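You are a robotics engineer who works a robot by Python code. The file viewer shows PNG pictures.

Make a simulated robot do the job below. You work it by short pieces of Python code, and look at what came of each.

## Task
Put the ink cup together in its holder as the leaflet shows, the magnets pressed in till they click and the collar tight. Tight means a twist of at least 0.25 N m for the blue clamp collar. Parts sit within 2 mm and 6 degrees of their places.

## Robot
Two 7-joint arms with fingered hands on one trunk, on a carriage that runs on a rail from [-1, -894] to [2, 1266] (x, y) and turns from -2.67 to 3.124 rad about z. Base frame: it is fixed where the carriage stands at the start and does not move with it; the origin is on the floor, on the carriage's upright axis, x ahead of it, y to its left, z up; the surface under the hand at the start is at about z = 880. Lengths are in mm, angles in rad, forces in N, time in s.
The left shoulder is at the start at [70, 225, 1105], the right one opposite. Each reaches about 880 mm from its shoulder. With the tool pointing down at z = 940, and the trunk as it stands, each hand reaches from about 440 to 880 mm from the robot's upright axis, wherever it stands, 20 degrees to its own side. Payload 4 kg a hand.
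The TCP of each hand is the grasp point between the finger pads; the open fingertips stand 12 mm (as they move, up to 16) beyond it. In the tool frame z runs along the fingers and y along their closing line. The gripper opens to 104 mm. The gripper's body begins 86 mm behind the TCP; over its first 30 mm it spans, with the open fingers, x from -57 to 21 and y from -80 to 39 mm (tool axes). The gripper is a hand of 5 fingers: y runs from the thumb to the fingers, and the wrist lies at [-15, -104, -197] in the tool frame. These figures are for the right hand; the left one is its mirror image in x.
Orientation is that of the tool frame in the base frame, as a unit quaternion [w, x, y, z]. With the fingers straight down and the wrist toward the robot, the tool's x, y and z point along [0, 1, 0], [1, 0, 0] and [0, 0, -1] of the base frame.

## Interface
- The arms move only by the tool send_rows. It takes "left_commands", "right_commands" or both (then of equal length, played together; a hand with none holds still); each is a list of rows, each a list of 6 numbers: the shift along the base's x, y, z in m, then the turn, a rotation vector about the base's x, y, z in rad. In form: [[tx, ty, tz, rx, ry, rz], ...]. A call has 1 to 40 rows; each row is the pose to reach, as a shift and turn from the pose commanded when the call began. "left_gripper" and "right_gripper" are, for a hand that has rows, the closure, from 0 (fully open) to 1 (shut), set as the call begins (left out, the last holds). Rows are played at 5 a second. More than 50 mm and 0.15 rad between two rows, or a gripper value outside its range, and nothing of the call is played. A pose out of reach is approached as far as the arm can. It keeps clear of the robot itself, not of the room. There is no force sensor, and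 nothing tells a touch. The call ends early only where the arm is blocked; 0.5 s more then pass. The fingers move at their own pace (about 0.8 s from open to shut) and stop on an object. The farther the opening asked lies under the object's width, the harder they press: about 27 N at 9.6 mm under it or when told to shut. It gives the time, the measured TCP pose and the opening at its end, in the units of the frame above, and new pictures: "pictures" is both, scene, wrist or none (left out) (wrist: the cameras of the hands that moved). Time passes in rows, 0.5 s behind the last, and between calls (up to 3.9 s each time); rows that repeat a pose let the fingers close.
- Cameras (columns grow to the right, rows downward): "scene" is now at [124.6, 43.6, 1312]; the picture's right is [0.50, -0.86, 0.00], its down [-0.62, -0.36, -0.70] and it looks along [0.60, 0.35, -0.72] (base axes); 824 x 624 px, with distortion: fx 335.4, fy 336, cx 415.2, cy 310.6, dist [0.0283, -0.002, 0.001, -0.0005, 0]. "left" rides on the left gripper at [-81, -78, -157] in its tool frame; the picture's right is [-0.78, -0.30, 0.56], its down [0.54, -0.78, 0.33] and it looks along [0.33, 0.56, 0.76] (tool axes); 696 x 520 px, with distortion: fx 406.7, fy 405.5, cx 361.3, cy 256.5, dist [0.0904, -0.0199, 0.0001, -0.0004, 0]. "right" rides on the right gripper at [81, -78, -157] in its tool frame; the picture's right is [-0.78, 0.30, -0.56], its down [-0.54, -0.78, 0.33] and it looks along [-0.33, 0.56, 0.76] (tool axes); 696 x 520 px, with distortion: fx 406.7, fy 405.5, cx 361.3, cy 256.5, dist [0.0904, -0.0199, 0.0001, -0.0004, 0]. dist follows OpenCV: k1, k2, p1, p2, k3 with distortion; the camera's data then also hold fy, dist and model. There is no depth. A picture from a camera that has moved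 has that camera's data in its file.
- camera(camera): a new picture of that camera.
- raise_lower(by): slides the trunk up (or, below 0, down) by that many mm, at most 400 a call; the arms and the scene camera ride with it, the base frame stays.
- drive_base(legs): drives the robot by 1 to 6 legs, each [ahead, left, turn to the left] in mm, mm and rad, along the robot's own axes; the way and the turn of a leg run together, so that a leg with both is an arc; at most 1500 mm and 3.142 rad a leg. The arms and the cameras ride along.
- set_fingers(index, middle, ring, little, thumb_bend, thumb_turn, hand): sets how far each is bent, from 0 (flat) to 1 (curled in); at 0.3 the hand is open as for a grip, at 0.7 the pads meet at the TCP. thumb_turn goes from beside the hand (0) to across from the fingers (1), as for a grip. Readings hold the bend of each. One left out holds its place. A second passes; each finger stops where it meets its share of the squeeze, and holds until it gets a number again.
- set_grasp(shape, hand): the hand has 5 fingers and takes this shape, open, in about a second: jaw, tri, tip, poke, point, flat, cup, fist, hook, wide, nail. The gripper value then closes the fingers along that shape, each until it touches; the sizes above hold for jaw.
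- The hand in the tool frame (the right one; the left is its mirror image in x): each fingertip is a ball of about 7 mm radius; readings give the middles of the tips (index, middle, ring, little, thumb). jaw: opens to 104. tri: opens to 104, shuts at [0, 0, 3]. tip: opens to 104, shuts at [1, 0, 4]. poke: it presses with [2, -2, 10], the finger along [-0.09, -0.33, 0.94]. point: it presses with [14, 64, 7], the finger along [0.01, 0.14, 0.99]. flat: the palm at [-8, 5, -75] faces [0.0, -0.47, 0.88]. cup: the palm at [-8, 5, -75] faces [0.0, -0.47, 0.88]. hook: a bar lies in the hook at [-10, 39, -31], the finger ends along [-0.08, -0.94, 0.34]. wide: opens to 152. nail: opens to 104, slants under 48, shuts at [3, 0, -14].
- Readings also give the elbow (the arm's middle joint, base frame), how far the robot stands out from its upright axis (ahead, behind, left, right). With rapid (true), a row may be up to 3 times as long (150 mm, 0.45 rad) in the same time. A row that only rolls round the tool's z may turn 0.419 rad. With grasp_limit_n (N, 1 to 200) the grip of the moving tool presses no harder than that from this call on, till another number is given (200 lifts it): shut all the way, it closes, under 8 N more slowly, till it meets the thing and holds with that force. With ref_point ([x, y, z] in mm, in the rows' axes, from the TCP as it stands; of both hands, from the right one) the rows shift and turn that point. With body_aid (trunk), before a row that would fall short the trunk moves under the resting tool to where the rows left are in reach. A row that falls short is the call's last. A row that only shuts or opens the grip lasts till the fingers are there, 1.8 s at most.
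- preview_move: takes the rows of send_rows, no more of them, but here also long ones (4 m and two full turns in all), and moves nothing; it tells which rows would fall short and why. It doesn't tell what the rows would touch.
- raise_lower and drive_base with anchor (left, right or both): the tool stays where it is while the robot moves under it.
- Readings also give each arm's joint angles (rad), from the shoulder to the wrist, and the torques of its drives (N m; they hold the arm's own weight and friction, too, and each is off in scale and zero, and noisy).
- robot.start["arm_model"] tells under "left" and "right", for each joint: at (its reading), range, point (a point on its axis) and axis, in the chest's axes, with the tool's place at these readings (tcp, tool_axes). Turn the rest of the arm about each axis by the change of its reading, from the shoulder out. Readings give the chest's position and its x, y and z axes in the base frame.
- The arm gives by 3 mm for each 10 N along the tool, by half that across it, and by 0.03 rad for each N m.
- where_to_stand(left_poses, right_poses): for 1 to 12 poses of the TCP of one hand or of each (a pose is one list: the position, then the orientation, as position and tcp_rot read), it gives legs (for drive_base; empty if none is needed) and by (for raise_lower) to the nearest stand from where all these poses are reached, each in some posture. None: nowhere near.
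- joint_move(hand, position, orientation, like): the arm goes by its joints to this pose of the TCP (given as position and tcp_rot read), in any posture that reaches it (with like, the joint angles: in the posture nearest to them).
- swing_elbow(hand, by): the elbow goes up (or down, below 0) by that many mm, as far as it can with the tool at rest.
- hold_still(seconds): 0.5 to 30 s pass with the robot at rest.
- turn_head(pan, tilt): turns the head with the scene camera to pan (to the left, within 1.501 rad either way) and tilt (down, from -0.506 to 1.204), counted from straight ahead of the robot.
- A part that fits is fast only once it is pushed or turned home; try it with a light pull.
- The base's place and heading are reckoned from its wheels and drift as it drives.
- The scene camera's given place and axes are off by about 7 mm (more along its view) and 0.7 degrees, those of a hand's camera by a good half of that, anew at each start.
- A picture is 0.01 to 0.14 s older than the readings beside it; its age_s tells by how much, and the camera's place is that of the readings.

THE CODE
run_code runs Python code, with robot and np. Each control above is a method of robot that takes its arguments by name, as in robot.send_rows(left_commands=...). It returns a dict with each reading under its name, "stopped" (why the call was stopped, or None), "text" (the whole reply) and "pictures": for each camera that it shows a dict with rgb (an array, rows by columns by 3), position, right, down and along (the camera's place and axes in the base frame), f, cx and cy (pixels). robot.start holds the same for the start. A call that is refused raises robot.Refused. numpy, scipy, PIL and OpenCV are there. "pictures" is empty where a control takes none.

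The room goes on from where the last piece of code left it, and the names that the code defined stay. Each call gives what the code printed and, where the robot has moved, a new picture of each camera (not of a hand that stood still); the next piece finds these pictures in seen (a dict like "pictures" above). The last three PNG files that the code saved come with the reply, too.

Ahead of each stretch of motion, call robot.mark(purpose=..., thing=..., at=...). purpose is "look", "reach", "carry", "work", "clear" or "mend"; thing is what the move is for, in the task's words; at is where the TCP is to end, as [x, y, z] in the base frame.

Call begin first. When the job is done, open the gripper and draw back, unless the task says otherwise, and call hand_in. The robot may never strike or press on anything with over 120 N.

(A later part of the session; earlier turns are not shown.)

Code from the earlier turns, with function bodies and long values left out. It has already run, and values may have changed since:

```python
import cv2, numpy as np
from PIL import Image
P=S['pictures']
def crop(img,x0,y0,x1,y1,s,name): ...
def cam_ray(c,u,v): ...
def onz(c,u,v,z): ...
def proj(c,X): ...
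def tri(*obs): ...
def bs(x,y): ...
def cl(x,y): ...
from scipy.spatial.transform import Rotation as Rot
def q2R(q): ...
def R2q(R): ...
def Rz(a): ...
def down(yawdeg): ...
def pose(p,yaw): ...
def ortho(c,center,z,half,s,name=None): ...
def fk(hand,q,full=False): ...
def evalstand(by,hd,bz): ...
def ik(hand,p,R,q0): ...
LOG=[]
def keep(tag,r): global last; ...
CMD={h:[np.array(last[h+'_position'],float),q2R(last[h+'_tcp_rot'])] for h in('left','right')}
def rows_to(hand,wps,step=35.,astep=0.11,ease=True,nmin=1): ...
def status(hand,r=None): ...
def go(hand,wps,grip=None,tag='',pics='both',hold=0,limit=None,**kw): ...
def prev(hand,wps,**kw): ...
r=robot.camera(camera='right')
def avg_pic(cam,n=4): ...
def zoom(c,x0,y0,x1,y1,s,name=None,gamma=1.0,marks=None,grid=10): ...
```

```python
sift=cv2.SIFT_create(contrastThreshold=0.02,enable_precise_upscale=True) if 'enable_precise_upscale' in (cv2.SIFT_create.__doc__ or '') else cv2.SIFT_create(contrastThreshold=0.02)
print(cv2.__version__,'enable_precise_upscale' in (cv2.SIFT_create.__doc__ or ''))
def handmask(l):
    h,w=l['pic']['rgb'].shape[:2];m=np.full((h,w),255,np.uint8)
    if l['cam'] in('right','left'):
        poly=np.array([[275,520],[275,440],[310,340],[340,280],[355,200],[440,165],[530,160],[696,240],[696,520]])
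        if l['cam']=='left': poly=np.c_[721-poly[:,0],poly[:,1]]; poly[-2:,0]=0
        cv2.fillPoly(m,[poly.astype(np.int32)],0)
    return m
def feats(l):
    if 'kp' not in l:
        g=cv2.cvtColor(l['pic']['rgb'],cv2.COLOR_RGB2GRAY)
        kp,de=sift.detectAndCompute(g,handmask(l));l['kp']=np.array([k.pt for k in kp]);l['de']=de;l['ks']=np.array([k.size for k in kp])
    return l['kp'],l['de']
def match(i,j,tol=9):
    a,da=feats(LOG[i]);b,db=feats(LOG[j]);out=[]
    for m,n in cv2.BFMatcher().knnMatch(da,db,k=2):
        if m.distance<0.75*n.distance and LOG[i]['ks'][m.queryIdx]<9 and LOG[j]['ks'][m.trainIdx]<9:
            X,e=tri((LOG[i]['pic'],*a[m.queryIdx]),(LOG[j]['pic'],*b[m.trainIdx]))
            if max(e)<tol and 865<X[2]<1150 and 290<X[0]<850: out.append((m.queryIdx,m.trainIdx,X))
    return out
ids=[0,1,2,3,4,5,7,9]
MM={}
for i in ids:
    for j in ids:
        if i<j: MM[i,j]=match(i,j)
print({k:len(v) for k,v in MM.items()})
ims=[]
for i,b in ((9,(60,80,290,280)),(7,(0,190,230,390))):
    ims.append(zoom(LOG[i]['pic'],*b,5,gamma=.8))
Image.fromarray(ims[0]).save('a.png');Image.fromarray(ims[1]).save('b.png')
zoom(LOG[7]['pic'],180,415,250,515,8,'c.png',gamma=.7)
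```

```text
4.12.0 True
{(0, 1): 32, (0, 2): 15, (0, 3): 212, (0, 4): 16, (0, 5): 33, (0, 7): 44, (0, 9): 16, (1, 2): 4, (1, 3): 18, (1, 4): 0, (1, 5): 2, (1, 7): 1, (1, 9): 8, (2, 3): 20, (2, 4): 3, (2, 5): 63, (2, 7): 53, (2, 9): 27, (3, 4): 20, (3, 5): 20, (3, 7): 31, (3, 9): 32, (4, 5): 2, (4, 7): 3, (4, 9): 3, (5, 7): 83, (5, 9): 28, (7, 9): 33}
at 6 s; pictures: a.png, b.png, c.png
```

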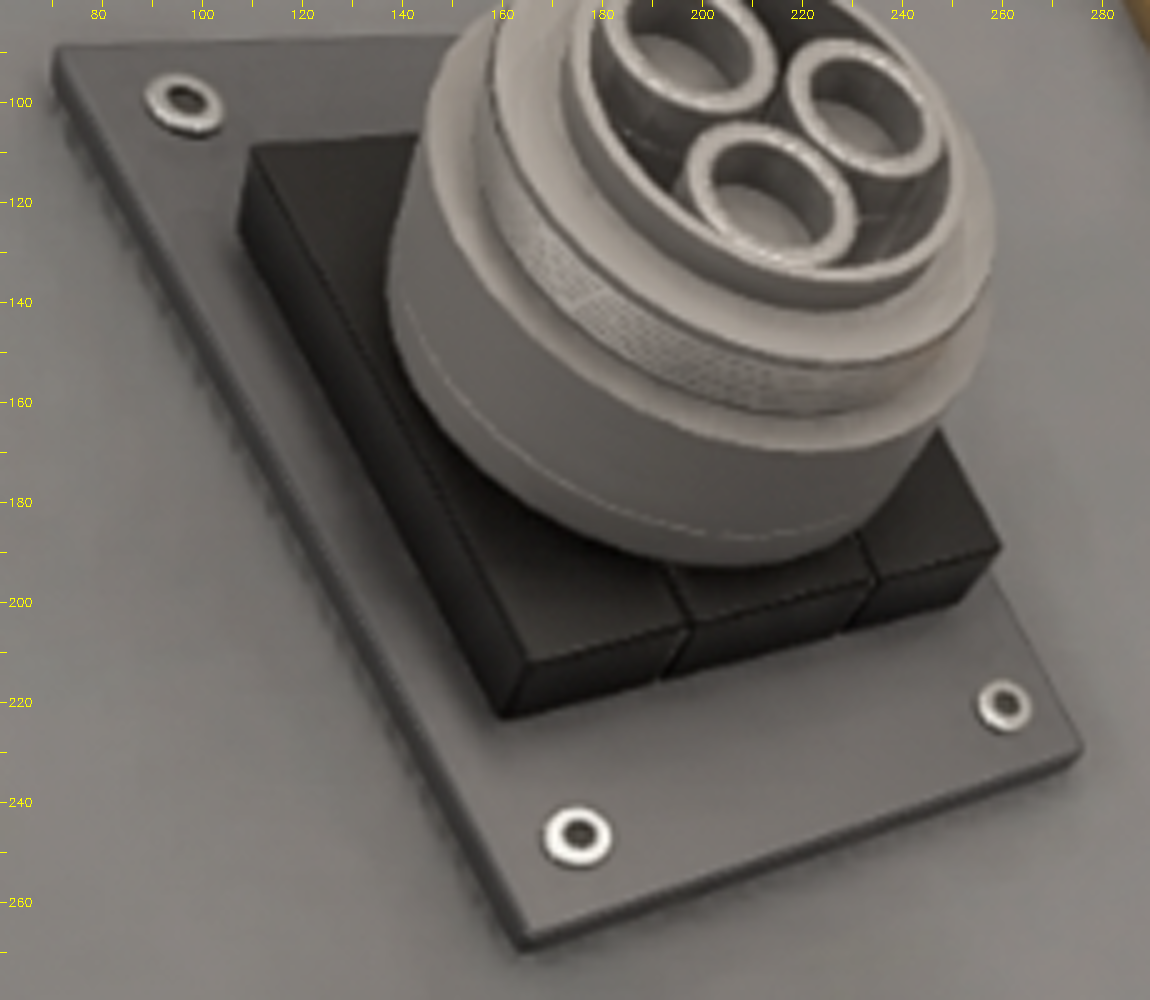

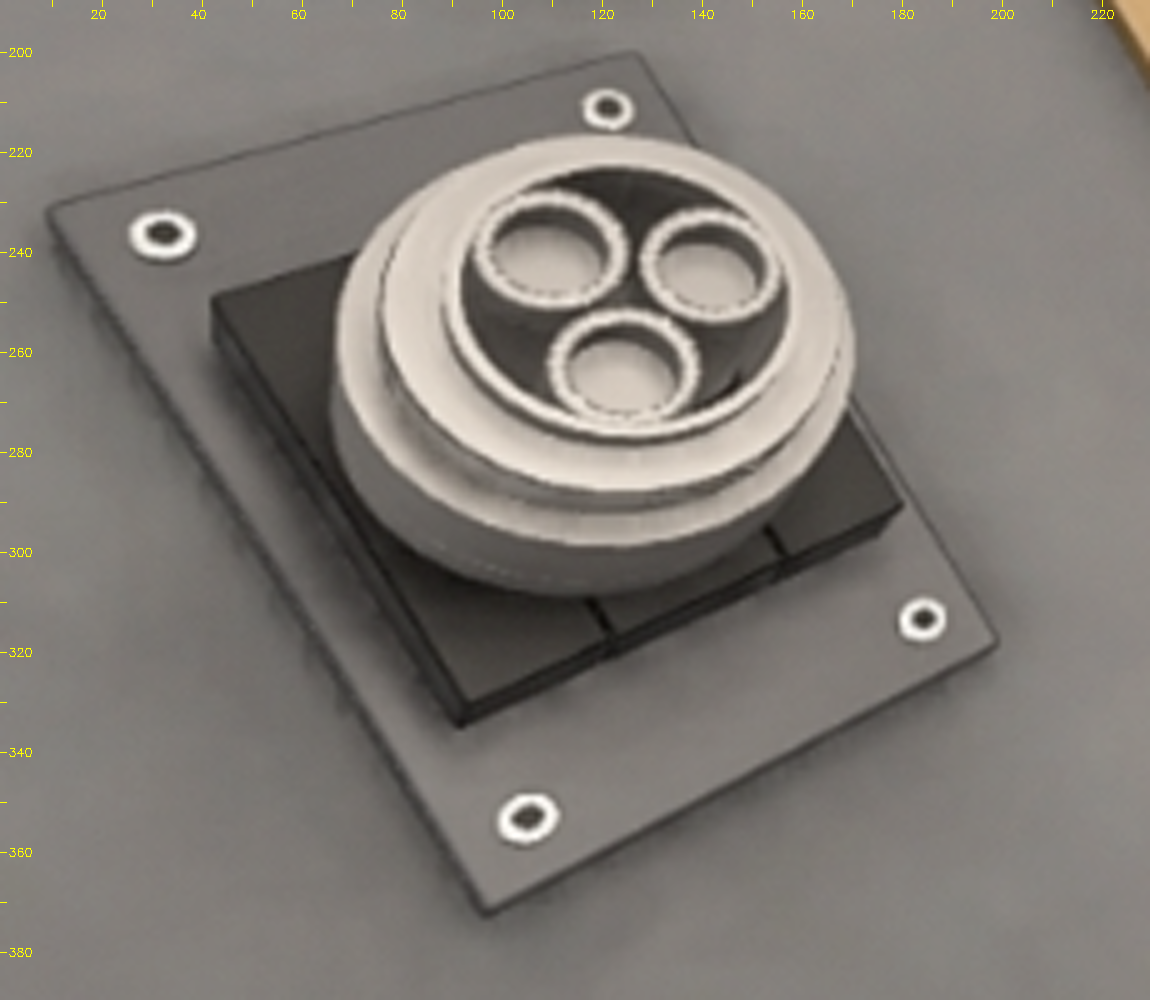

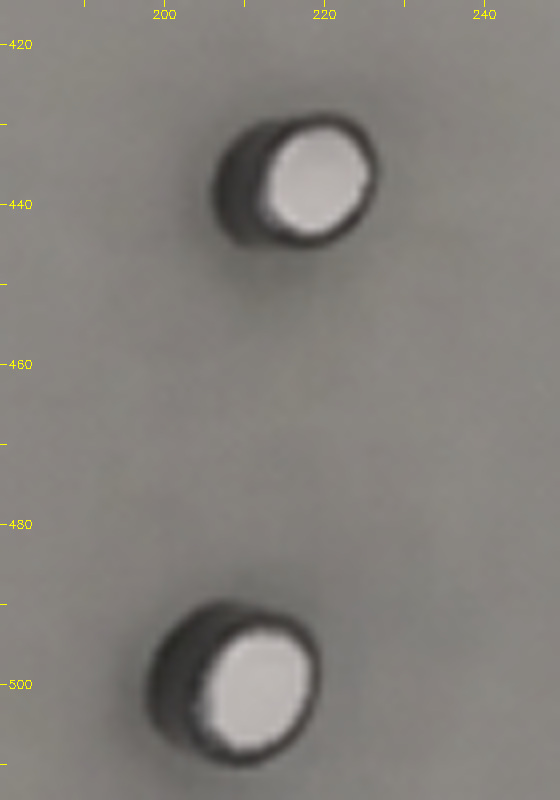

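```python
from scipy.sparse import lil_matrix
def Z(x0,y0,s): return lambda x,y:(x0+(x+.5)/s-.5,y0+(y+.5)/s-.5)
OBS={}
def ob(name,i,uv,sg=0.4): OBS.setdefault(name,{})[i]=(np.array(uv,float),sg)
z=Z(60,80,5)
for n,p in dict(sNL=(187,100),sNR=(579,833),sFR=(1006,703),kNL=(252,148),kNR=(527,660),kFR=(1001,546)).items(): ob(n,9,z(*p))
z=Z(0,190,5)
for n,p in dict(sNL=(163,233),sNR=(528,817),sFR=(923,618),sFL=(608,107),kNL=(211,298),kNR=(464,711),kFR=(902,507)).items(): ob(n,7,z(*p))
z=Z(130,55,8)
for n,p in dict(pB=(545,266),pA=(824,372),pC=(674,513)).items(): ob(n,9,z(*p))
z=Z(55,205,8)
for n,p in dict(pB=(441,278),pA=(697,305),pC=(558,469)).items(): ob(n,7,z(*p))
z=Z(380,200,4)
for n,p in dict(sNL=(880,904),sFR=(1183,396),sFL=(697,624),pA=(961,540),pB=(970,648),pC=(1086,598),bNL=(273,422),bFL=(145,177),kNL=(969,878),kFR=(1088,412)).items(): ob(n,2,z(*p),.5)
z=Z(280,225,4)
for n,p in dict(sNL=(101,357),sFR=(369,354),sNR=(284,445),pA=(227,227),pB=(184,241),pC=(219,257),bNL=(216,137),bFL=(318,54),m1=(536,475),m2=(580,554),m3=(739,626)).items(): ob(n,0,z(*p),.5)
z=Z(260,270,6)
ob('m1',9,z(252,565));ob('m2',9,z(213,1005))
z=Z(180,415,8)
ob('m1',7,z(318,179));ob('m2',7,z(259,690))
def tracks(MM):
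    par={}
    def f(x):
        while par.setdefault(x,x)!=x: x=par[x]
        return x
    for (i,j),ms in MM.items():
        for a,b,X in ms:
            par[f((i,tuple(np.round(LOG[i]['kp'][a],2))))]=f((j,tuple(np.round(LOG[j]['kp'][b],2))))
    G={}
    for x in list(par): G.setdefault(f(x),[]).append(x)
    T={}
    for k,g in enumerate(G.values()):
        if len(set(i for i,_ in g))==len(g) and len(g)>=2 and not set(i for i,_ in g)<= {0,3}:
            T['t%d'%k]={i:(np.array(uv),0.6) for i,uv in g}
    return T
CAMS=['scene','left','right']
MOUNT={c:np.zeros(6) for c in CAMS};ODO=np.zeros(3);PN={}
def corr(pic,cam,mount=None,pn=None,odo=None):
    m=MOUNT[cam] if mount is None else mount
    R=np.array([pic['right'],pic['down'],pic['along']]).T;p=np.array(pic['position'],float)
    p=p+R@m[:3];R=R@Rot.from_rotvec(m[3:]).as_matrix()
    if pn is not None:
        piv=p+R@np.array([0,35,190.]) if cam!='scene' else p
        dR=Rot.from_rotvec(pn[3:]).as_matrix();p=piv+dR@(p-piv)+pn[:3];R=dR@R
    if odo is not None: p=Rz(odo[2])@p+[odo[0],odo[1],0];R=Rz(odo[2])@R
    c=dict(pic);c.update(position=p,right=R[:,0],down=R[:,1],along=R[:,2]);return c
def C(i):
    l=LOG[i];return corr(l['pic'],l['cam'],pn=PN.get(i),odo=ODO if l['tag']=='start' else None)
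LOOSE={7:2.0}
def BA(T,verbose=True):
    global ODO,PT
    names=[n for n in T if len(T[n])>=2];pics=sorted({i for n in names for i in T[n]})
    X0=np.array([tri(*[(C(i),*uv) for i,(uv,s) in T[n].items()])[0] for n in names])
    nc=21+6*len(pics)
    sig=np.r_[[4,4,7,.008,.008,.008],[2.5,2.5,4,.005,.005,.005]*2,[2,2,.004]]
    for i in pics: sig=np.r_[sig,np.array([.3,.3,.3,.0012,.0012,.0012])*LOOSE.get(i,1)]
    per={i:[(k,*T[n][i]) for k,n in enumerate(names) if i in T[n]] for i in pics}
    per={i:(np.array([a[0] for a in v]),np.array([a[1] for a in v]),np.array([a[2] for a in v])) for i,v in per.items()}
    x=np.r_[np.concatenate([MOUNT[c] for c in CAMS]),ODO,np.concatenate([PN.get(i,np.zeros(6)) for i in pics])]/sig;X=X0.copy()
    def cam(x,a,i):
        v=x*sig;l=LOG[i];ci=CAMS.index(l['cam'])
        return corr(l['pic'],l['cam'],v[6*ci:6*ci+6],v[21+6*a:27+6*a],v[18:21] if l['tag']=='start' else None)
    for it in range(25):
        N=nc+X.size;H=np.zeros((N,N));g=np.zeros(N);H[:nc,:nc]+=np.eye(nc);g[:nc]+=x;RES={}
        for a,i in enumerate(pics):
            k,uv,sg=per[i];c=cam(x,a,i);p0=proj(c,X[k]);e=(p0-uv)/sg[:,None]
            d=np.linalg.norm(e,axis=1);w=1/np.sqrt(1+(d/(6 if it<5 else 2))**2);RES[i]=d*sg
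            ci=CAMS.index(LOG[i]['cam']);idx=list(range(6*ci,6*ci+6))+list(range(21+6*a,27+6*a))+([18,19,20] if LOG[i]['tag']=='start' else [])
            Jc=np.zeros((len(k),2,len(idx)))
            for b,j in enumerate(idx):
                y=x.copy();y[j]+=1e-3;Jc[:,:,b]=(proj(cam(y,a,i),X[k])-p0)/1e-3
            Jx=np.stack([(proj(c,X[k]+1e-2*np.eye(3)[b])-p0)/1e-2 for b in range(3)],-1)
            J=np.concatenate([Jc,Jx],-1)*(w/sg)[:,None,None];e=e*w[:,None]
            for m in range(len(k)):
                ii=idx+[nc+3*k[m]+b for b in range(3)];H[np.ix_(ii,ii)]+=J[m].T@J[m];g[ii]+=J[m].T@e[m]
        H[np.arange(nc,N),np.arange(nc,N)]+=1e-5
        dx=-np.linalg.solve(H,g);x=x+dx[:nc];X=X+dx[nc:].reshape(-1,3)
    v=x*sig;sd=np.sqrt(np.diag(np.linalg.inv(H)))
    for ci,c in enumerate(CAMS):
        MOUNT[c]=v[6*ci:6*ci+6];s=(sd[:nc]*sig)[6*ci:6*ci+6]
        if verbose: print(c,MOUNT[c][:3],np.degrees(MOUNT[c][3:]),'+-',s[:3],np.degrees(s[3:]))
    ODO=v[18:21]
    for a,i in enumerate(pics):
        PN[i]=v[21+6*a:27+6*a]
        if verbose: print(i,LOG[i]['tag'],LOG[i]['cam'],len(RES[i]),'med px',round(np.median(RES[i]),2),PN[i][:3],np.degrees(PN[i][3:]))
    PT={n:X[k] for k,n in enumerate(names)}
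    if verbose:
        print('odo',ODO[:2],np.degrees(ODO[2]))
        for k,n in enumerate(names):
            if n[0]!='t': print(n,X[k],'+-',sd[nc+3*k:nc+3*k+3],[round(float(np.linalg.norm(proj(C(i),X[k])[0]-uv)),1) for i,(uv,s) in T[n].items()])
TR=tracks(MM);BA({**TR,**OBS})
```

```text
scene [ 9.44  1.49 -3.33] [ 0.47 -0.03 -0.13] +- [1.83 1.9  2.32] [0.13 0.16 0.12]
left [-1.89  0.61  2.45] [0.13 0.23 0.42] +- [1.79 1.74 2.39] [0.14 0.16 0.13]
right [-0.72  0.31 -1.71] [ 0.22 -0.28 -0.34] +- [1.66 1.58 2.23] [0.14 0.12 0.12]
0 start scene 108 med px 0.23 [ 0.   -0.1   0.05] [-0.01 -0.03  0.01]
1 start right 52 med px 0.11 [-0.07 -0.01  0.03] [-0.    0.02 -0.  ]
2 start left 102 med px 0.23 [0.05 0.11 0.03] [ 0.   -0.02 -0.01]
3 turned scene 102 med px 0.28 [-0.01  0.05 -0.05] [ 0.    0.03 -0.  ]
4 turned left 27 med px 0.18 [-0.01 -0.09 -0.03] [-0.02  0.02 -0.02]
5 turned right 121 med px 0.2 [ 0.02 -0.1   0.01] [-0.03 -0.01  0.03]
7 a1 right 138 med px 0.15 [ 0.14  0.53 -0.18] [ 0.07 -0.04  0.  ]
9 a2 right 86 med px 0.14 [-0.03  0.01  0.01] [0.02 0.02 0.  ]
odo [-0.52  0.06] -0.005432518275548914
sNL [382.14 407.24 890.26] +- [1.86 1.89 2.44] [0.1, 0.2, 0.2, 0.2]
sNR [382.36 306.59 891.03] +- [1.79 1.77 2.61] [0.0, 0.1, 0.1]
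sFR [442.63 306.94 890.78] +- [1.81 1.8  2.45] [0.1, 0.1, 0.0, 0.2]
kNL [380.32 389.9  906.46] +- [1.84 1.85 2.43] [0.2, 0.6, 0.4]
kNR [379.75 322.32 909.17] +- [1.81 1.8  2.68] [0.3, 0.4]
kFR [443.7  323.35 906.86] +- [1.82 1.8  2.43] [0.1, 0.1, 0.1]
sFL [442.17 407.34 890.96] +- [1.94 1.96 3.03] [0.1, 0.1]
pB [407.33 366.3  956.3 ] +- [1.81 1.79 2.34] [0.1, 0.1, 0.2, 0.3]
pA [422.87 357.15 956.6 ] +- [1.81 1.79 2.34] [0.0, 0.0, 0.0, 0.3]
pC [407.14 347.82 956.57] +- [1.79 1.77 2.34] [0.1, 0.1, 0.2, 0.1]
bNL [534.82 472.36 886.67] +- [2.26 2.21 3.09] [0.1, 0.2]
bFL [623.56 473.18 887.1 ] +- [2.67 2.37 3.33] [0.2, 0.4]
m1 [417.31 206.49 897.46] +- [1.77 1.7  2.6 ] [0.3, 0.1, 0.1]
m2 [392.79 172.38 897.88] +- [1.73 1.68 2.59] [0.5, 0.1, 0.1]
at 6 s; pictures: none, as the robot has not moved
```

```python
def toolpose(i,hand):
    l=LOG[i];rd=l['rd']
    if l['cam']==hand:
        # tool pose from the camera's nominal pose (4 decimals)
        pic=l['pic'];Rc=np.array([pic['right'],pic['down'],pic['along']]).T
        R=Rc@CT[hand][1].T;p=np.array(pic['position'])-R@CT[hand][0];return p,R
    return np.array(rd[hand+'_position']),q2R(rd[hand+'_tcp_rot'])
CT={}
for h in('left','right'):
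    a=[];b=[]
    for l in LOG:
        if l['cam']==h:
            R=q2R(l['rd'][h+'_tcp_rot']);pic=l['pic']
            a.append(R.T@(pic['position']-np.array(l['rd'][h+'_position'])));b.append(R.T@np.array([pic['right'],pic['down'],pic['along']]).T)
    print(np.array(a));CT[h]=(np.mean(a,0),Rot.from_matrix(np.array(b)).mean().as_matrix())
def toolcam(hand):
    p,R=CT[hand];pic=dict(P[hand]);pic.update(position=p,right=R[:,0],down=R[:,1],along=R[:,2]);return corr(pic,hand)
def ball(c,X,r,n=40):
    d=np.array(X)-c['position'];d/=np.linalg.norm(d);u=np.cross(d,[0,0.1,1]);u/=np.linalg.norm(u);v=np.cross(d,u);t=np.linspace(0,2*np.pi,n,endpoint=False)
    return proj(c,X+r*(np.outer(np.cos(t),u)+np.outer(np.sin(t),v)))
def circ(X,r,n=60,nrm=None):
    t=np.linspace(0,2*np.pi,n,endpoint=False);Q=r*np.c_[np.cos(t),np.sin(t),0*t]
    if nrm is not None: Q=Q@Rot.align_vectors([nrm],[[0,0,1]])[0].as_matrix().T
    return np.array(X)+Q
tc=toolcam('right');ims=[]
for i,b in((9,(305,255,405,425)),(7,(305,255,405,425))):
    ft=np.array(LOG[i]['rd']['right_fingertips'])
    ims.append(zoom(LOG[i]['pic'],*b,6,marks=[(ball(tc,ft[k],7),(255,255,0)) for k in(0,4)]))
Image.fromarray(np.hstack(ims)).save('a.png')
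ft=np.array(LOG[1]['rd']['right_fingertips'])
Image.fromarray(np.hstack([zoom(LOG[1]['pic'],*b,6,marks=[(ball(tc,ft[k],7),(255,255,0)) for k in(0,1,2,4)]) for b in((350,190,460,300),(270,410,380,520))])).save('b.png')
m=PT['m1'];c=C(9)
zoom(c,260,340,330,460,9,'c.png',gamma=.7,marks=[(proj(c,circ(PT[n]-[0,0,dz],6)),col) for n in('m1','m2') for dz,col in((1,(255,255,0)),(14,(0,255,0)))])
```

```text
[[ -80.98  -77.92 -157.9 ]
 [ -82.73  -77.52 -158.6 ]]
[[  79.96  -77.45 -156.5 ]
 [  82.04  -79.79 -155.93]
 [  79.95  -78.38 -157.67]
 [  81.09  -78.34 -155.43]]
at 6 s; pictures: a.png, b.png, c.png
```

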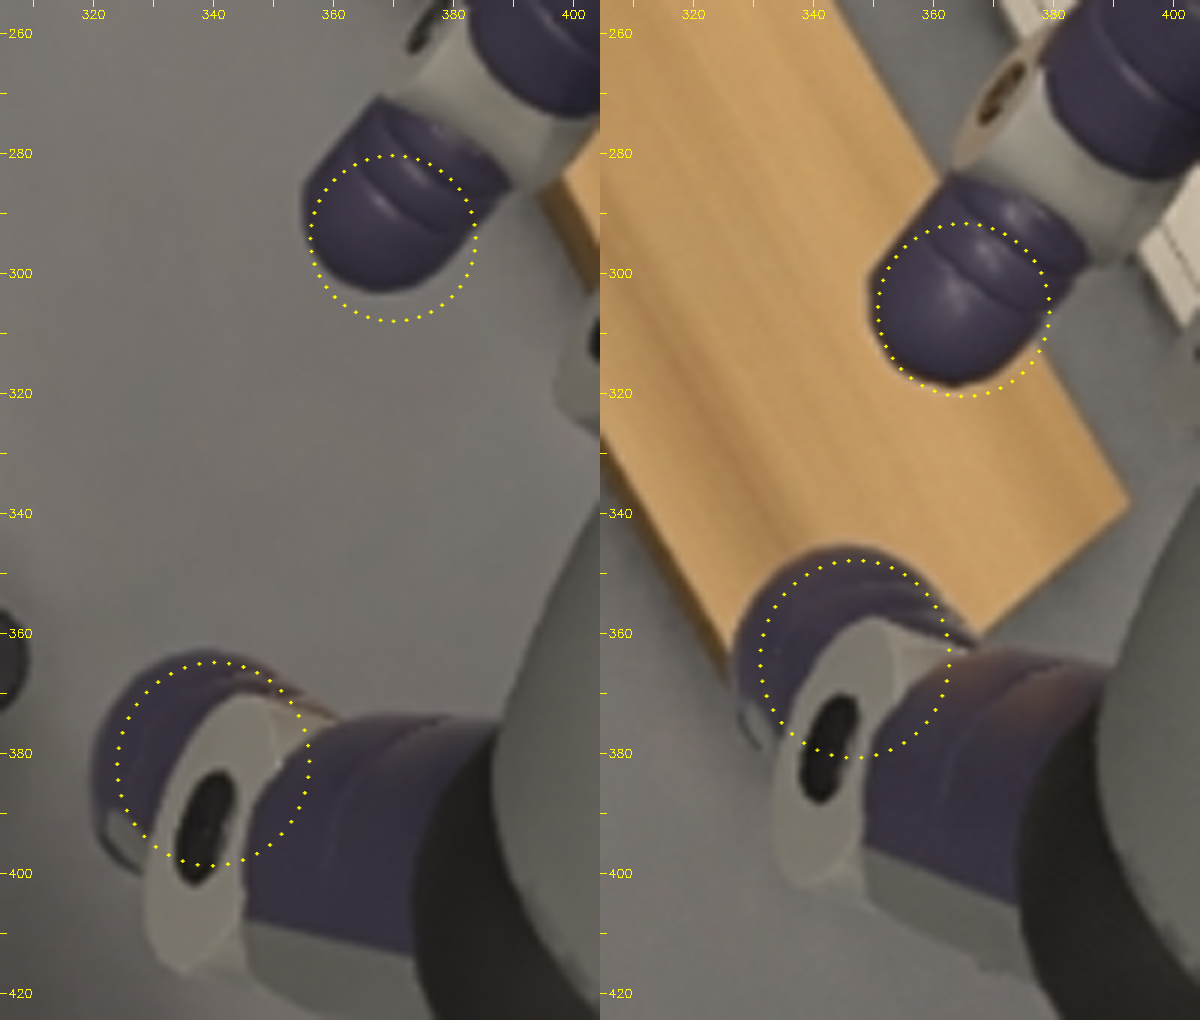

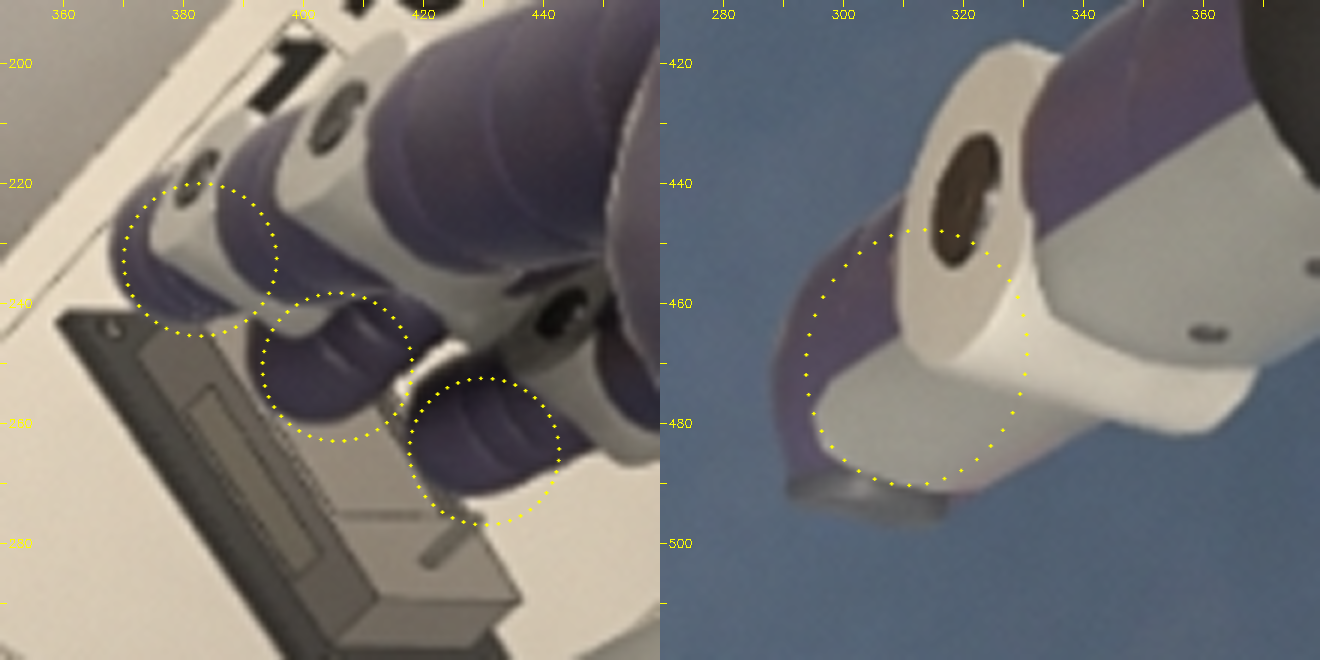

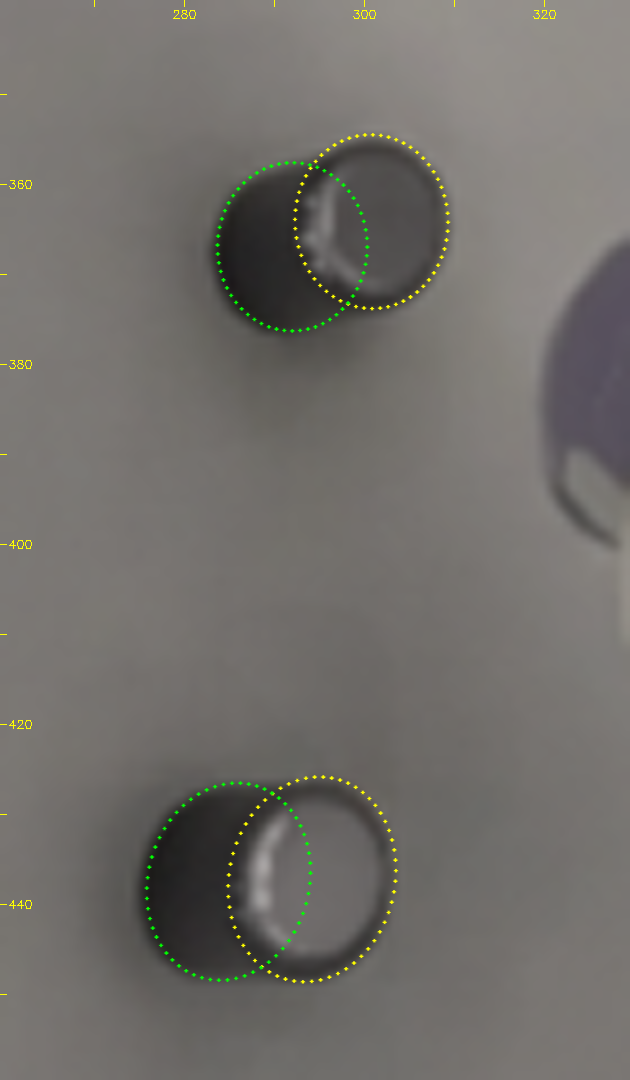

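```python
np.set_printoptions(precision=3)
for i,l in enumerate(LOG):
    pic=l['pic'];Rc=np.array([pic['right'],pic['down'],pic['along']]).T
    if l['cam']=='scene': print(i,'scene',pic['position'],np.degrees(Rot.from_matrix(Rc).as_euler('ZXZ')),l['rd']['chest position'],l['rd']['chest axes'][0])
    else:
        h=l['cam'];R=q2R(l['rd'][h+'_tcp_rot']);print(i,h,pic['position'],R.T@(pic['position']-np.array(l['rd'][h+'_position'])),np.degrees(Rot.from_matrix(R.T@Rc@CT[h][1].T).as_rotvec()))
for i in (0,3,6,8):
    rd=LOG[i]['rd']
    for h in('left','right'):
        p,R=fk(h,rd[h+'_joint angles']);Rc=Rz(0 if i==0 else .4176);print(i,h,rd[h+'_position'],Rc@p+[0,0,1105]-rd[h+'_position'],np.degrees(Rot.from_matrix(Rc@R@q2R(rd[h+'_tcp_rot']).T).as_rotvec()))
for k in range(3):
    print(robot.camera(camera='left')['pictures']['left']['position'],robot.camera(camera='scene')['pictures']['scene']['position'])
np.set_printoptions(precision=2)
```

```text
0 scene [ 124.6   43.6 1312. ] [120.302 135.794 179.999] [-1.3, 0.4, 1104.9] [1.0, 0.0, 0.0]
1 right [ 530.9  109.2 1385.3] [  79.96   -77.448 -156.504] [-0.015  0.098 -0.031]
2 left [ 357.1  368.1 1296.1] [ -80.977  -77.923 -157.905] [-0.05  -0.115 -0.024]
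3 scene [  97.    89.7 1312. ] [ 144.24   135.791 -179.936] [0.7, -0.2, 1104.9] [0.9143, 0.4051, -0.0003]
4 left [ 178.5  479.1 1296.6] [ -82.729  -77.525 -158.6  ] [0.05  0.115 0.024]
5 right [ 441.   314.4 1384.8] [  82.036  -79.792 -155.932] [-0.025  0.013  0.037]
6 scene [  96.2   90.4 1312.1] [144.232 135.789 179.998] [-0.0, 0.0, 1105.4] [0.9141, 0.4056, 0.0]
7 right [ 333.8  269.4 1255.8] [  79.948  -78.378 -157.675] [ 0.071 -0.031  0.057]
8 scene [  96.2   90.5 1312.1] [144.227 135.796 179.991] [-0.0, 0.0, 1105.4] [0.9141, 0.4056, 0.0]
9 right [ 296.5  235.9 1140.1] [  81.09   -78.344 -155.428] [-0.032 -0.079 -0.063]
0 left [434.8, 449.3, 1138.2] [ 0.288 -0.623 -0.106] [-0.106 -0.096  0.002]
0 right [607.9, 28.8, 1228.8] [ 0.689 -0.468 -0.383] [ 0.125 -0.113  0.092]
3 left [215.7, 586.2, 1138.0] [0.03  0.377 0.094] [-0.016 -0.024 -0.057]
3 right [546.7, 271.5, 1228.6] [-1.514  1.031 -0.711] [-0.008 -0.201 -0.029]
6 left [215.5, 586.4, 1138.4] [ 0.23   0.177 -0.306] [-0.016 -0.024 -0.057]
6 right [442.6, 241.4, 1098.4] [ 1.035 -0.458  0.576] [ 0.039 -0.052 -0.017]
8 left [215.5, 586.5, 1138.3] [ 0.23   0.077 -0.206] [-0.016 -0.024 -0.057]
8 right [408.1, 214.6, 985.3] [ 1.402  0.371 -1.435] [-0.117 -0.018 -0.015]
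[ 178.3  481.5 1295.1] [  96.2   90.5 1312.1]
[ 178.3  481.5 1295.1] [  96.2   90.5 1312.1]
[ 178.3  481.5 1295.1] [  96.2   90.5 1312.1]
at 6 s; pictures: none, as the robot has not moved
```

```python
def orth(M):
    u,s,vt=np.linalg.svd(M);return u@vt
Rr=orth(np.array([[.2953,-.7767,.5564],[-.7775,-.5338,-.3325],[.5553,-.3345,-.7615]]).T)
CT['right']=(np.array([81.,-78,-157]),CT['right'][1]);CT['left']=(np.array([-81.,-78,-157]),CT['left'][1])
def fixpic(l):
    h=l['cam']
    if h=='scene' or l.get('fixed'): return
    pic=dict(l['pic']);Rc=orth(np.array([pic['right'],pic['down'],pic['along']]).T)
    R=orth(q2R(l['rd'][h+'_tcp_rot'])+Rc@CT[h][1].T);p=np.array(l['rd'][h+'_position'])
    Rc=R@CT[h][1];pic.update(position=p+R@CT[h][0],right=Rc[:,0],down=Rc[:,1],along=Rc[:,2])
    l['pic']=pic;l['tool']=(p,R);l['fixed']=True
for l in LOG: fixpic(l)
_keep=keep
def keep(tag,r):
    n=len(LOG);_keep(tag,r)
    for l in LOG[n:]: fixpic(l)
    return r
def snap(cam,tag='',n=4):
    keep(tag,dict(pictures={cam:avg_pic(cam,n)}));return len(LOG)-1
LOOSE={7:2.0,3:2,4:1,5:1.5}
BA({**TR,**OBS})
tc=toolcam('right');ims=[]
for i,b in((9,(305,255,405,425)),(7,(305,255,405,425))):
    ft=np.array(LOG[i]['rd']['right_fingertips'])
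    ims.append(zoom(LOG[i]['pic'],*b,6,marks=[(ball(tc,ft[k],7),(255,255,0)) for k in(0,4)]))
Image.fromarray(np.hstack(ims)).save('a.png')
```

```text
scene [ 9.74  1.04 -3.62] [ 0.39 -0.03 -0.14] +- [1.88 1.94 2.34] [0.14 0.17 0.13]
left [-1.84  0.44  1.66] [0.2  0.35 0.38] +- [1.79 1.74 2.39] [0.15 0.16 0.13]
right [-1.05  0.85 -1.25] [ 0.09 -0.29 -0.34] +- [1.67 1.6  2.25] [0.15 0.12 0.13]
0 start scene 108 med px 0.24 [-0.04 -0.06  0.05] [-0.01 -0.02  0.01]
1 start right 52 med px 0.11 [ 0.05 -0.12  0.08] [-0.02 -0.01 -0.03]
2 start left 102 med px 0.22 [-0.02  0.19 -0.01] [0.01 0.01 0.01]
3 turned scene 102 med px 0.27 [ 0.2   0.11 -0.2 ] [ 0.02  0.05 -0.03]
4 turned left 27 med px 0.21 [ 0.09 -0.14  0.02] [-0.02 -0.   -0.04]
5 turned right 121 med px 0.19 [-0.43  0.07 -0.28] [-0.01  0.11  0.11]
7 a1 right 138 med px 0.17 [ 0.31 -0.42  0.92] [ 0.04 -0.1  -0.05]
9 a2 right 86 med px 0.15 [-0.02  0.17 -0.19] [0.01 0.   0.02]
odo [-0.19  0.37] -0.03839228547784511
sNL [381.98 406.47 890.76] +- [1.89 1.93 2.46] [0.1, 0.1, 0.2, 0.1]
sNR [382.14 306.09 891.31] +- [1.82 1.81 2.64] [0.1, 0.0, 0.1]
sFR [442.24 306.29 891.24] +- [1.85 1.84 2.48] [0.1, 0.1, 0.0, 0.2]
kNL [380.14 389.19 906.98] +- [1.86 1.89 2.45] [0.2, 0.6, 0.4]
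kNR [379.53 321.8  909.6 ] +- [1.83 1.83 2.71] [0.3, 0.4]
kFR [443.32 322.69 907.35] +- [1.85 1.84 2.46] [0.1, 0.1, 0.1]
sFL [441.93 406.49 891.3 ] +- [1.97 2.   3.05] [0.0, 0.1]
pB [407.09 365.64 956.77] +- [1.83 1.82 2.36] [0.2, 0.2, 0.2, 0.3]
pA [422.59 356.49 957.06] +- [1.84 1.82 2.36] [0.1, 0.1, 0.1, 0.4]
pC [406.88 347.2  957.05] +- [1.82 1.8  2.36] [0.0, 0.1, 0.2, 0.2]
bNL [534.47 471.28 886.88] +- [2.3  2.27 3.11] [0.1, 0.1]
bFL [623.04 471.99 887.27] +- [2.71 2.44 3.34] [0.2, 0.3]
m1 [416.9  206.02 897.9 ] +- [1.81 1.74 2.63] [0.2, 0.1, 0.1]
m2 [392.37 171.97 898.34] +- [1.77 1.71 2.63] [0.3, 0.2, 0.2]
at 6 s; pictures: a.png
```

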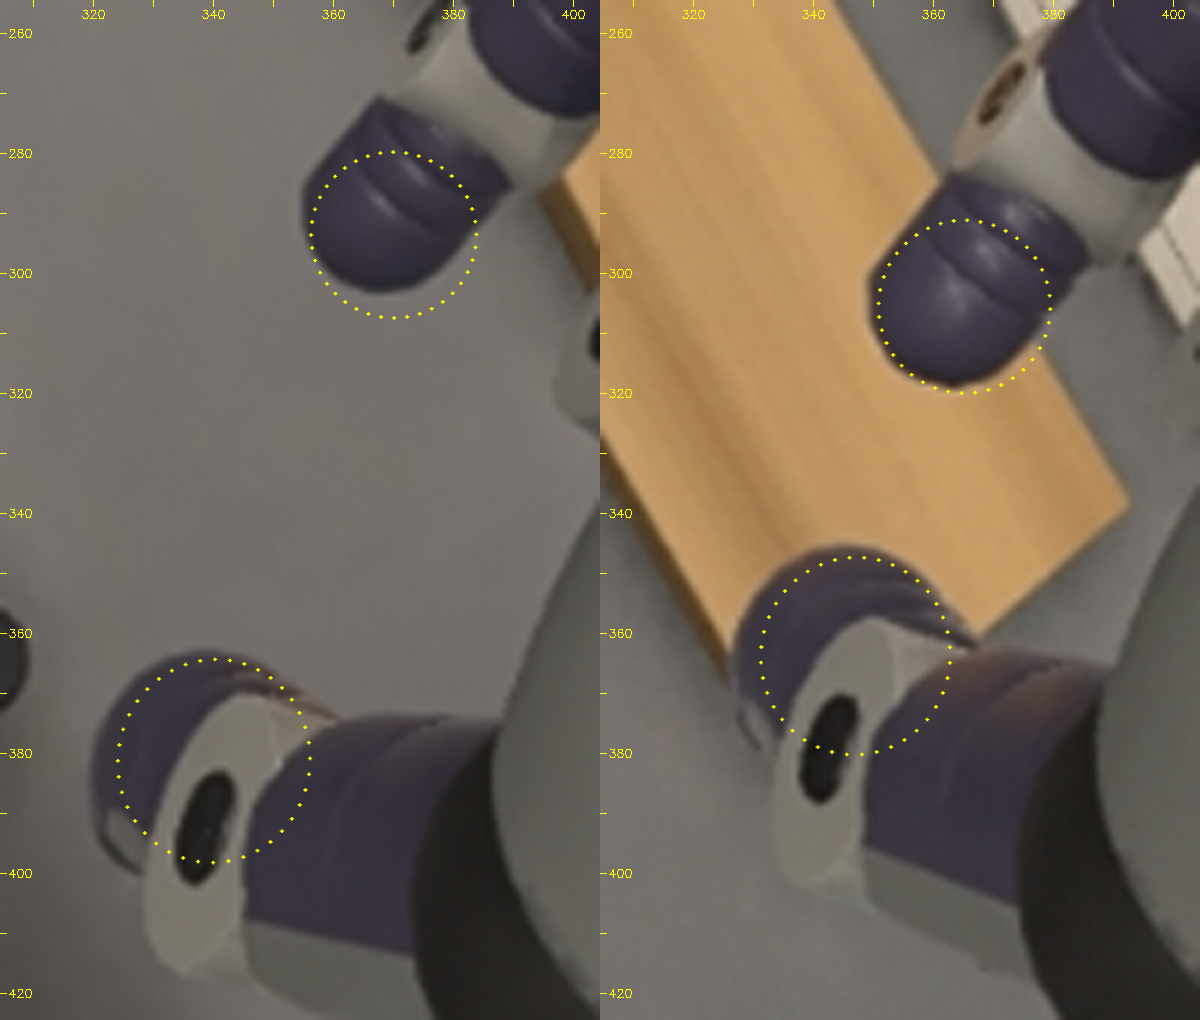

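```python
import inspect
TIPOBS={'right':[(np.array(LOG[9]['rd']['right_fingertips'][0]),(368.3,290.1),2.5),(np.array(LOG[7]['rd']['right_fingertips'][0]),(363.2,305.2),2.5),
 (np.array(LOG[1]['rd']['right_fingertips'][1]),(402.6,248.6),2.5),(np.array(LOG[1]['rd']['right_fingertips'][2]),(429.4,260.3),3),(np.array(LOG[9]['rd']['right_fingertips'][4]),(338.3,381.3),2.5)],'left':[]}
def tipres(hand,m):
    p,R=CT[hand];pic=dict(P[hand]);pic.update(position=p,right=R[:,0],down=R[:,1],along=R[:,2]);c=corr(pic,hand,m)
    return np.concatenate([(proj(c,X)[0]-uv)/s for X,uv,s in TIPOBS[hand]])
def BA(T,verbose=True,iters=20):
    global ODO,PT
    names=[n for n in T if len(T[n])>=2];pics=sorted({i for n in names for i in T[n]})
    CC={i:C(i) for i in pics}
    X0=np.array([tri(*[(CC[i],*uv) for i,(uv,s) in T[n].items()])[0] for n in names])
    nc=21+6*len(pics)
    sig=np.r_[[4,4,7,.008,.008,.008],[2.5,2.5,4,.005,.005,.005]*2,[2,2,.004]]
    for i in pics: sig=np.r_[sig,np.array([.3,.3,.3,.0012,.0012,.0012])*LOOSE.get(i,1)]
    per={i:[(k,*T[n][i]) for k,n in enumerate(names) if i in T[n]] for i in pics}
    per={i:(np.array([a[0] for a in v]),np.array([a[1] for a in v]),np.array([a[2] for a in v])) for i,v in per.items()}
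    x=np.r_[np.concatenate([MOUNT[c] for c in CAMS]),ODO,np.concatenate([PN.get(i,np.zeros(6)) for i in pics])]/sig;X=X0.copy()
    def cam(x,a,i):
        v=x*sig;l=LOG[i];ci=CAMS.index(l['cam'])
        return corr(l['pic'],l['cam'],v[6*ci:6*ci+6],v[21+6*a:27+6*a],v[18:21] if l['tag']=='start' else None)
    for it in range(iters):
        N=nc+X.size;H=np.zeros((N,N));g=np.zeros(N);H[:nc,:nc]+=np.eye(nc);g[:nc]+=x;RES={}
        for h in('left','right'):
            if TIPOBS[h]:
                ci=CAMS.index(h);s=slice(6*ci,6*ci+6);e=tipres(h,x[s]*sig[s])
                J=np.stack([(tipres(h,(x[s]+1e-3*np.eye(6)[b])*sig[s])-e)/1e-3 for b in range(6)],-1);H[s,s]+=J.T@J;g[s]+=J.T@e
        for a,i in enumerate(pics):
            k,uv,sg=per[i];c=cam(x,a,i);p0=proj(c,X[k]);e=(p0-uv)/sg[:,None]
            d=np.linalg.norm(e,axis=1);w=1/np.sqrt(1+(d/(6 if it<5 else 2))**2);RES[i]=d*sg
            ci=CAMS.index(LOG[i]['cam']);idx=list(range(6*ci,6*ci+6))+list(range(21+6*a,27+6*a))+([18,19,20] if LOG[i]['tag']=='start' else [])
            Jc=np.zeros((len(k),2,len(idx)))
            for b,j in enumerate(idx):
                y=x.copy();y[j]+=1e-3;Jc[:,:,b]=(proj(cam(y,a,i),X[k])-p0)/1e-3
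            Jx=np.stack([(proj(c,X[k]+1e-2*np.eye(3)[b])-p0)/1e-2 for b in range(3)],-1)
            J=np.concatenate([Jc,Jx],-1)*(w/sg)[:,None,None];e=e*w[:,None]
            for m in range(len(k)):
                ii=idx+[nc+3*k[m]+b for b in range(3)];H[np.ix_(ii,ii)]+=J[m].T@J[m];g[ii]+=J[m].T@e[m]
        H[np.arange(nc,N),np.arange(nc,N)]+=1e-5
        dx=-np.linalg.solve(H,g);x=x+dx[:nc];X=X+dx[nc:].reshape(-1,3)
    v=x*sig;sd=np.sqrt(np.diag(np.linalg.inv(H)))
    for ci,c in enumerate(CAMS):
        MOUNT[c]=v[6*ci:6*ci+6];s=(sd[:nc]*sig)[6*ci:6*ci+6]
        print(c,MOUNT[c][:3],np.degrees(MOUNT[c][3:]),'+-',s[:3],np.degrees(s[3:]))
    ODO=v[18:21]
    for a,i in enumerate(pics):
        PN[i]=v[21+6*a:27+6*a]
        if verbose: print(i,LOG[i]['tag'],LOG[i]['cam'],len(RES[i]),'med px',round(np.median(RES[i]),2),PN[i][:3],np.degrees(PN[i][3:]))
    PT={n:X[k] for k,n in enumerate(names)}
    for k,n in enumerate(names):
        if n[0]!='t': print(n,X[k],'+-',sd[nc+3*k:nc+3*k+3],[round(float(np.linalg.norm(proj(C(i),X[k])[0]-uv)),1) for i,(uv,s) in T[n].items()] if verbose else '')
BA({**TR,**OBS},False)
def err(hand): return np.array(last[hand+'_position'])-CMD[hand][0]
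def rerr(hand): return q2R(last[hand+'_tcp_rot'])@CMD[hand][1].T
def aim(hand,p,R): return (np.array(p,float)-err(hand),rerr(hand).T@R)
tgt=PT['m1']+down(35)@[-0.5,1.0,0]
r=go('right',[aim('right',[tgt[0],tgt[1],912],down(35))],grip=0.74,tag='a3',hold=1)
print(r['right_fingertips'])
i=snap('right','a3');c=C(i);print(i)
zoom(c,290,260,410,440,7,'a.png',gamma=.7,marks=[(proj(c,circ(PT[n]-[0,0,dz],6)),col) for n in('m1','m2') for dz,col in((1,(255,255,0)),(14,(0,255,0)))])
```

```text
scene [10.37  1.31 -3.82] [ 0.4   0.02 -0.12] +- [1.69 1.56 1.83] [0.14 0.16 0.13]
left [-1.2  -0.28  1.49] [0.25 0.38 0.41] +- [1.49 1.27 1.8 ] [0.14 0.16 0.13]
right [-0.26  1.48 -0.95] [ 0.07 -0.25 -0.3 ] +- [0.65 0.76 1.88] [0.14 0.12 0.12]
sNL [382.71 405.4  890.88] +- [1.45 0.93 1.87] 
sNR [382.78 305.05 891.45] +- [1.38 0.77 2.1 ] 
sFR [442.84 305.19 891.41] +- [1.4  0.75 1.88] 
kNL [380.85 388.13 907.09] +- [1.42 0.89 1.86] 
kNR [380.17 320.76 909.72] +- [1.4  0.83 2.18] 
kFR [443.94 321.59 907.49] +- [1.41 0.76 1.86] 
sFL [442.64 405.36 891.44] +- [1.56 1.02 2.57] 
pB [407.76 364.57 956.86] +- [1.4  0.78 1.74] 
pA [423.24 355.41 957.16] +- [1.4  0.76 1.73] 
pC [407.52 346.14 957.15] +- [1.38 0.75 1.74] 
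bNL [535.21 470.03 887.05] +- [1.93 1.33 2.63] 
bFL [623.74 470.64 887.47] +- [2.39 1.49 2.86] 
m1 [417.42 204.99 898.04] +- [1.37 0.69 2.06] 
m2 [392.86 170.97 898.48] +- [1.33 0.72 2.07] 
right t 7.1 pos [419.2 205.3 911.2] err [-2.23  0.75 -0.5 ] roterr(deg) [ 0.05 -0.15  0.05] w 24.2 stopped None
[[0.0, 21.3, 4.2], [-9.3, -4.2, -46.6], [-24.9, -6.2, -54.4], [-36.1, -9.5, -61.6], [0.0, -21.1, 2.6]]
12
at 7 s; pictures: scene, right, a.png
```

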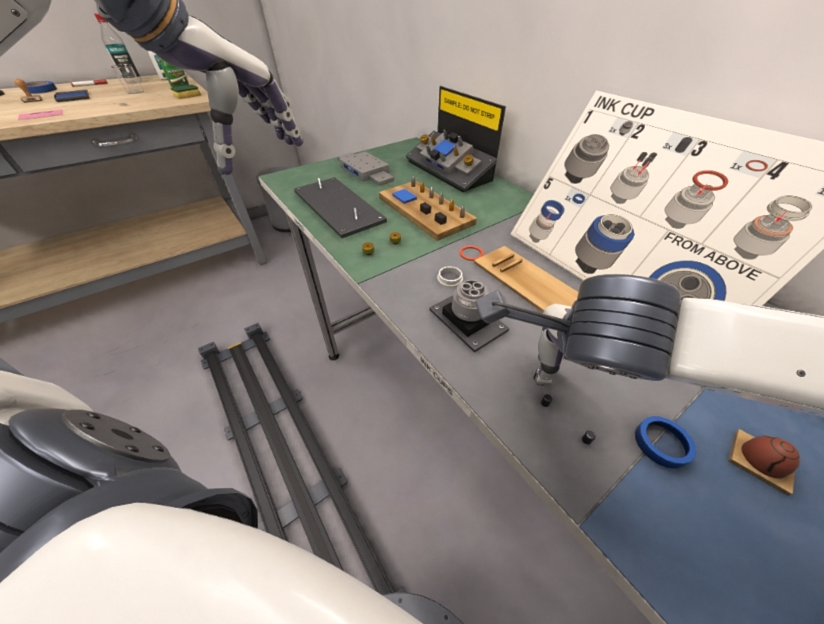

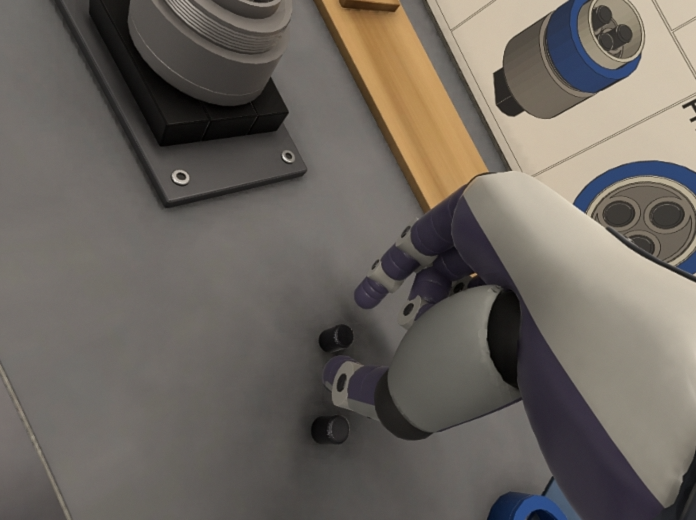

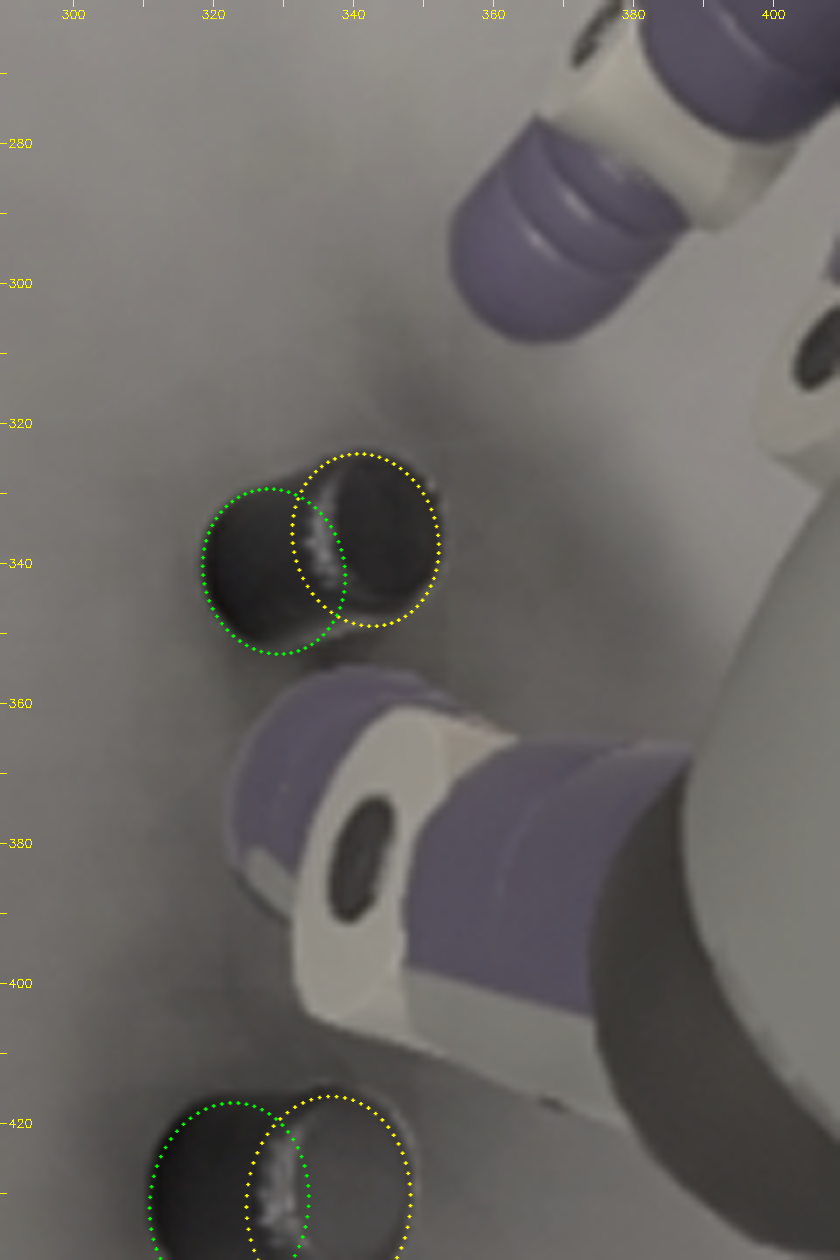

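```python
zoom(c,150,0,300,60,8,'b.png',gamma=.8)
tgt=PT['m1']-down(35)@[0.8,-0.3,0]
r=go('right',[aim('right',[tgt[0],tgt[1],896.7],down(35))],tag='a4',step=8,pics='wrist')
ia=len(LOG)-1
r=go('right',[tuple(CMD['right'])],grip=1,limit=9,tag='g1',pics='wrist',hold=1)
print(r['right_fingertips'])
i=snap('right','g1');c=C(i);print(ia,i)
Image.fromarray(np.hstack([zoom(C(k),315,280,395,390,8,gamma=.7,marks=[(proj(C(k),circ(PT[n]-[0,0,dz],6)),col) for n in('m1',) for dz,col in((1,(255,255,0)),(14,(0,255,0)))]) for k in(ia,i)])).save('a.png')
```

```text
right t 8.1 pos [417.6 204.3 897.8] err [-2.76  0.55  0.6 ] roterr(deg) [-0.1   0.05  0.28] w 24.2 stopped None
right t 9.8 pos [417.8 204.3 898. ] err [-2.56  0.55  0.8 ] roterr(deg) [-0.1   0.05  0.28] w 5.4 stopped None
[[0.9, 7.8, 3.8], [-9.1, -4.0, -54.5], [-24.4, -6.8, -62.4], [-36.3, -7.9, -67.9], [0.1, -13.1, 3.1]]
13 15
at 10 s; pictures: scene, right, b.png, a.png
```

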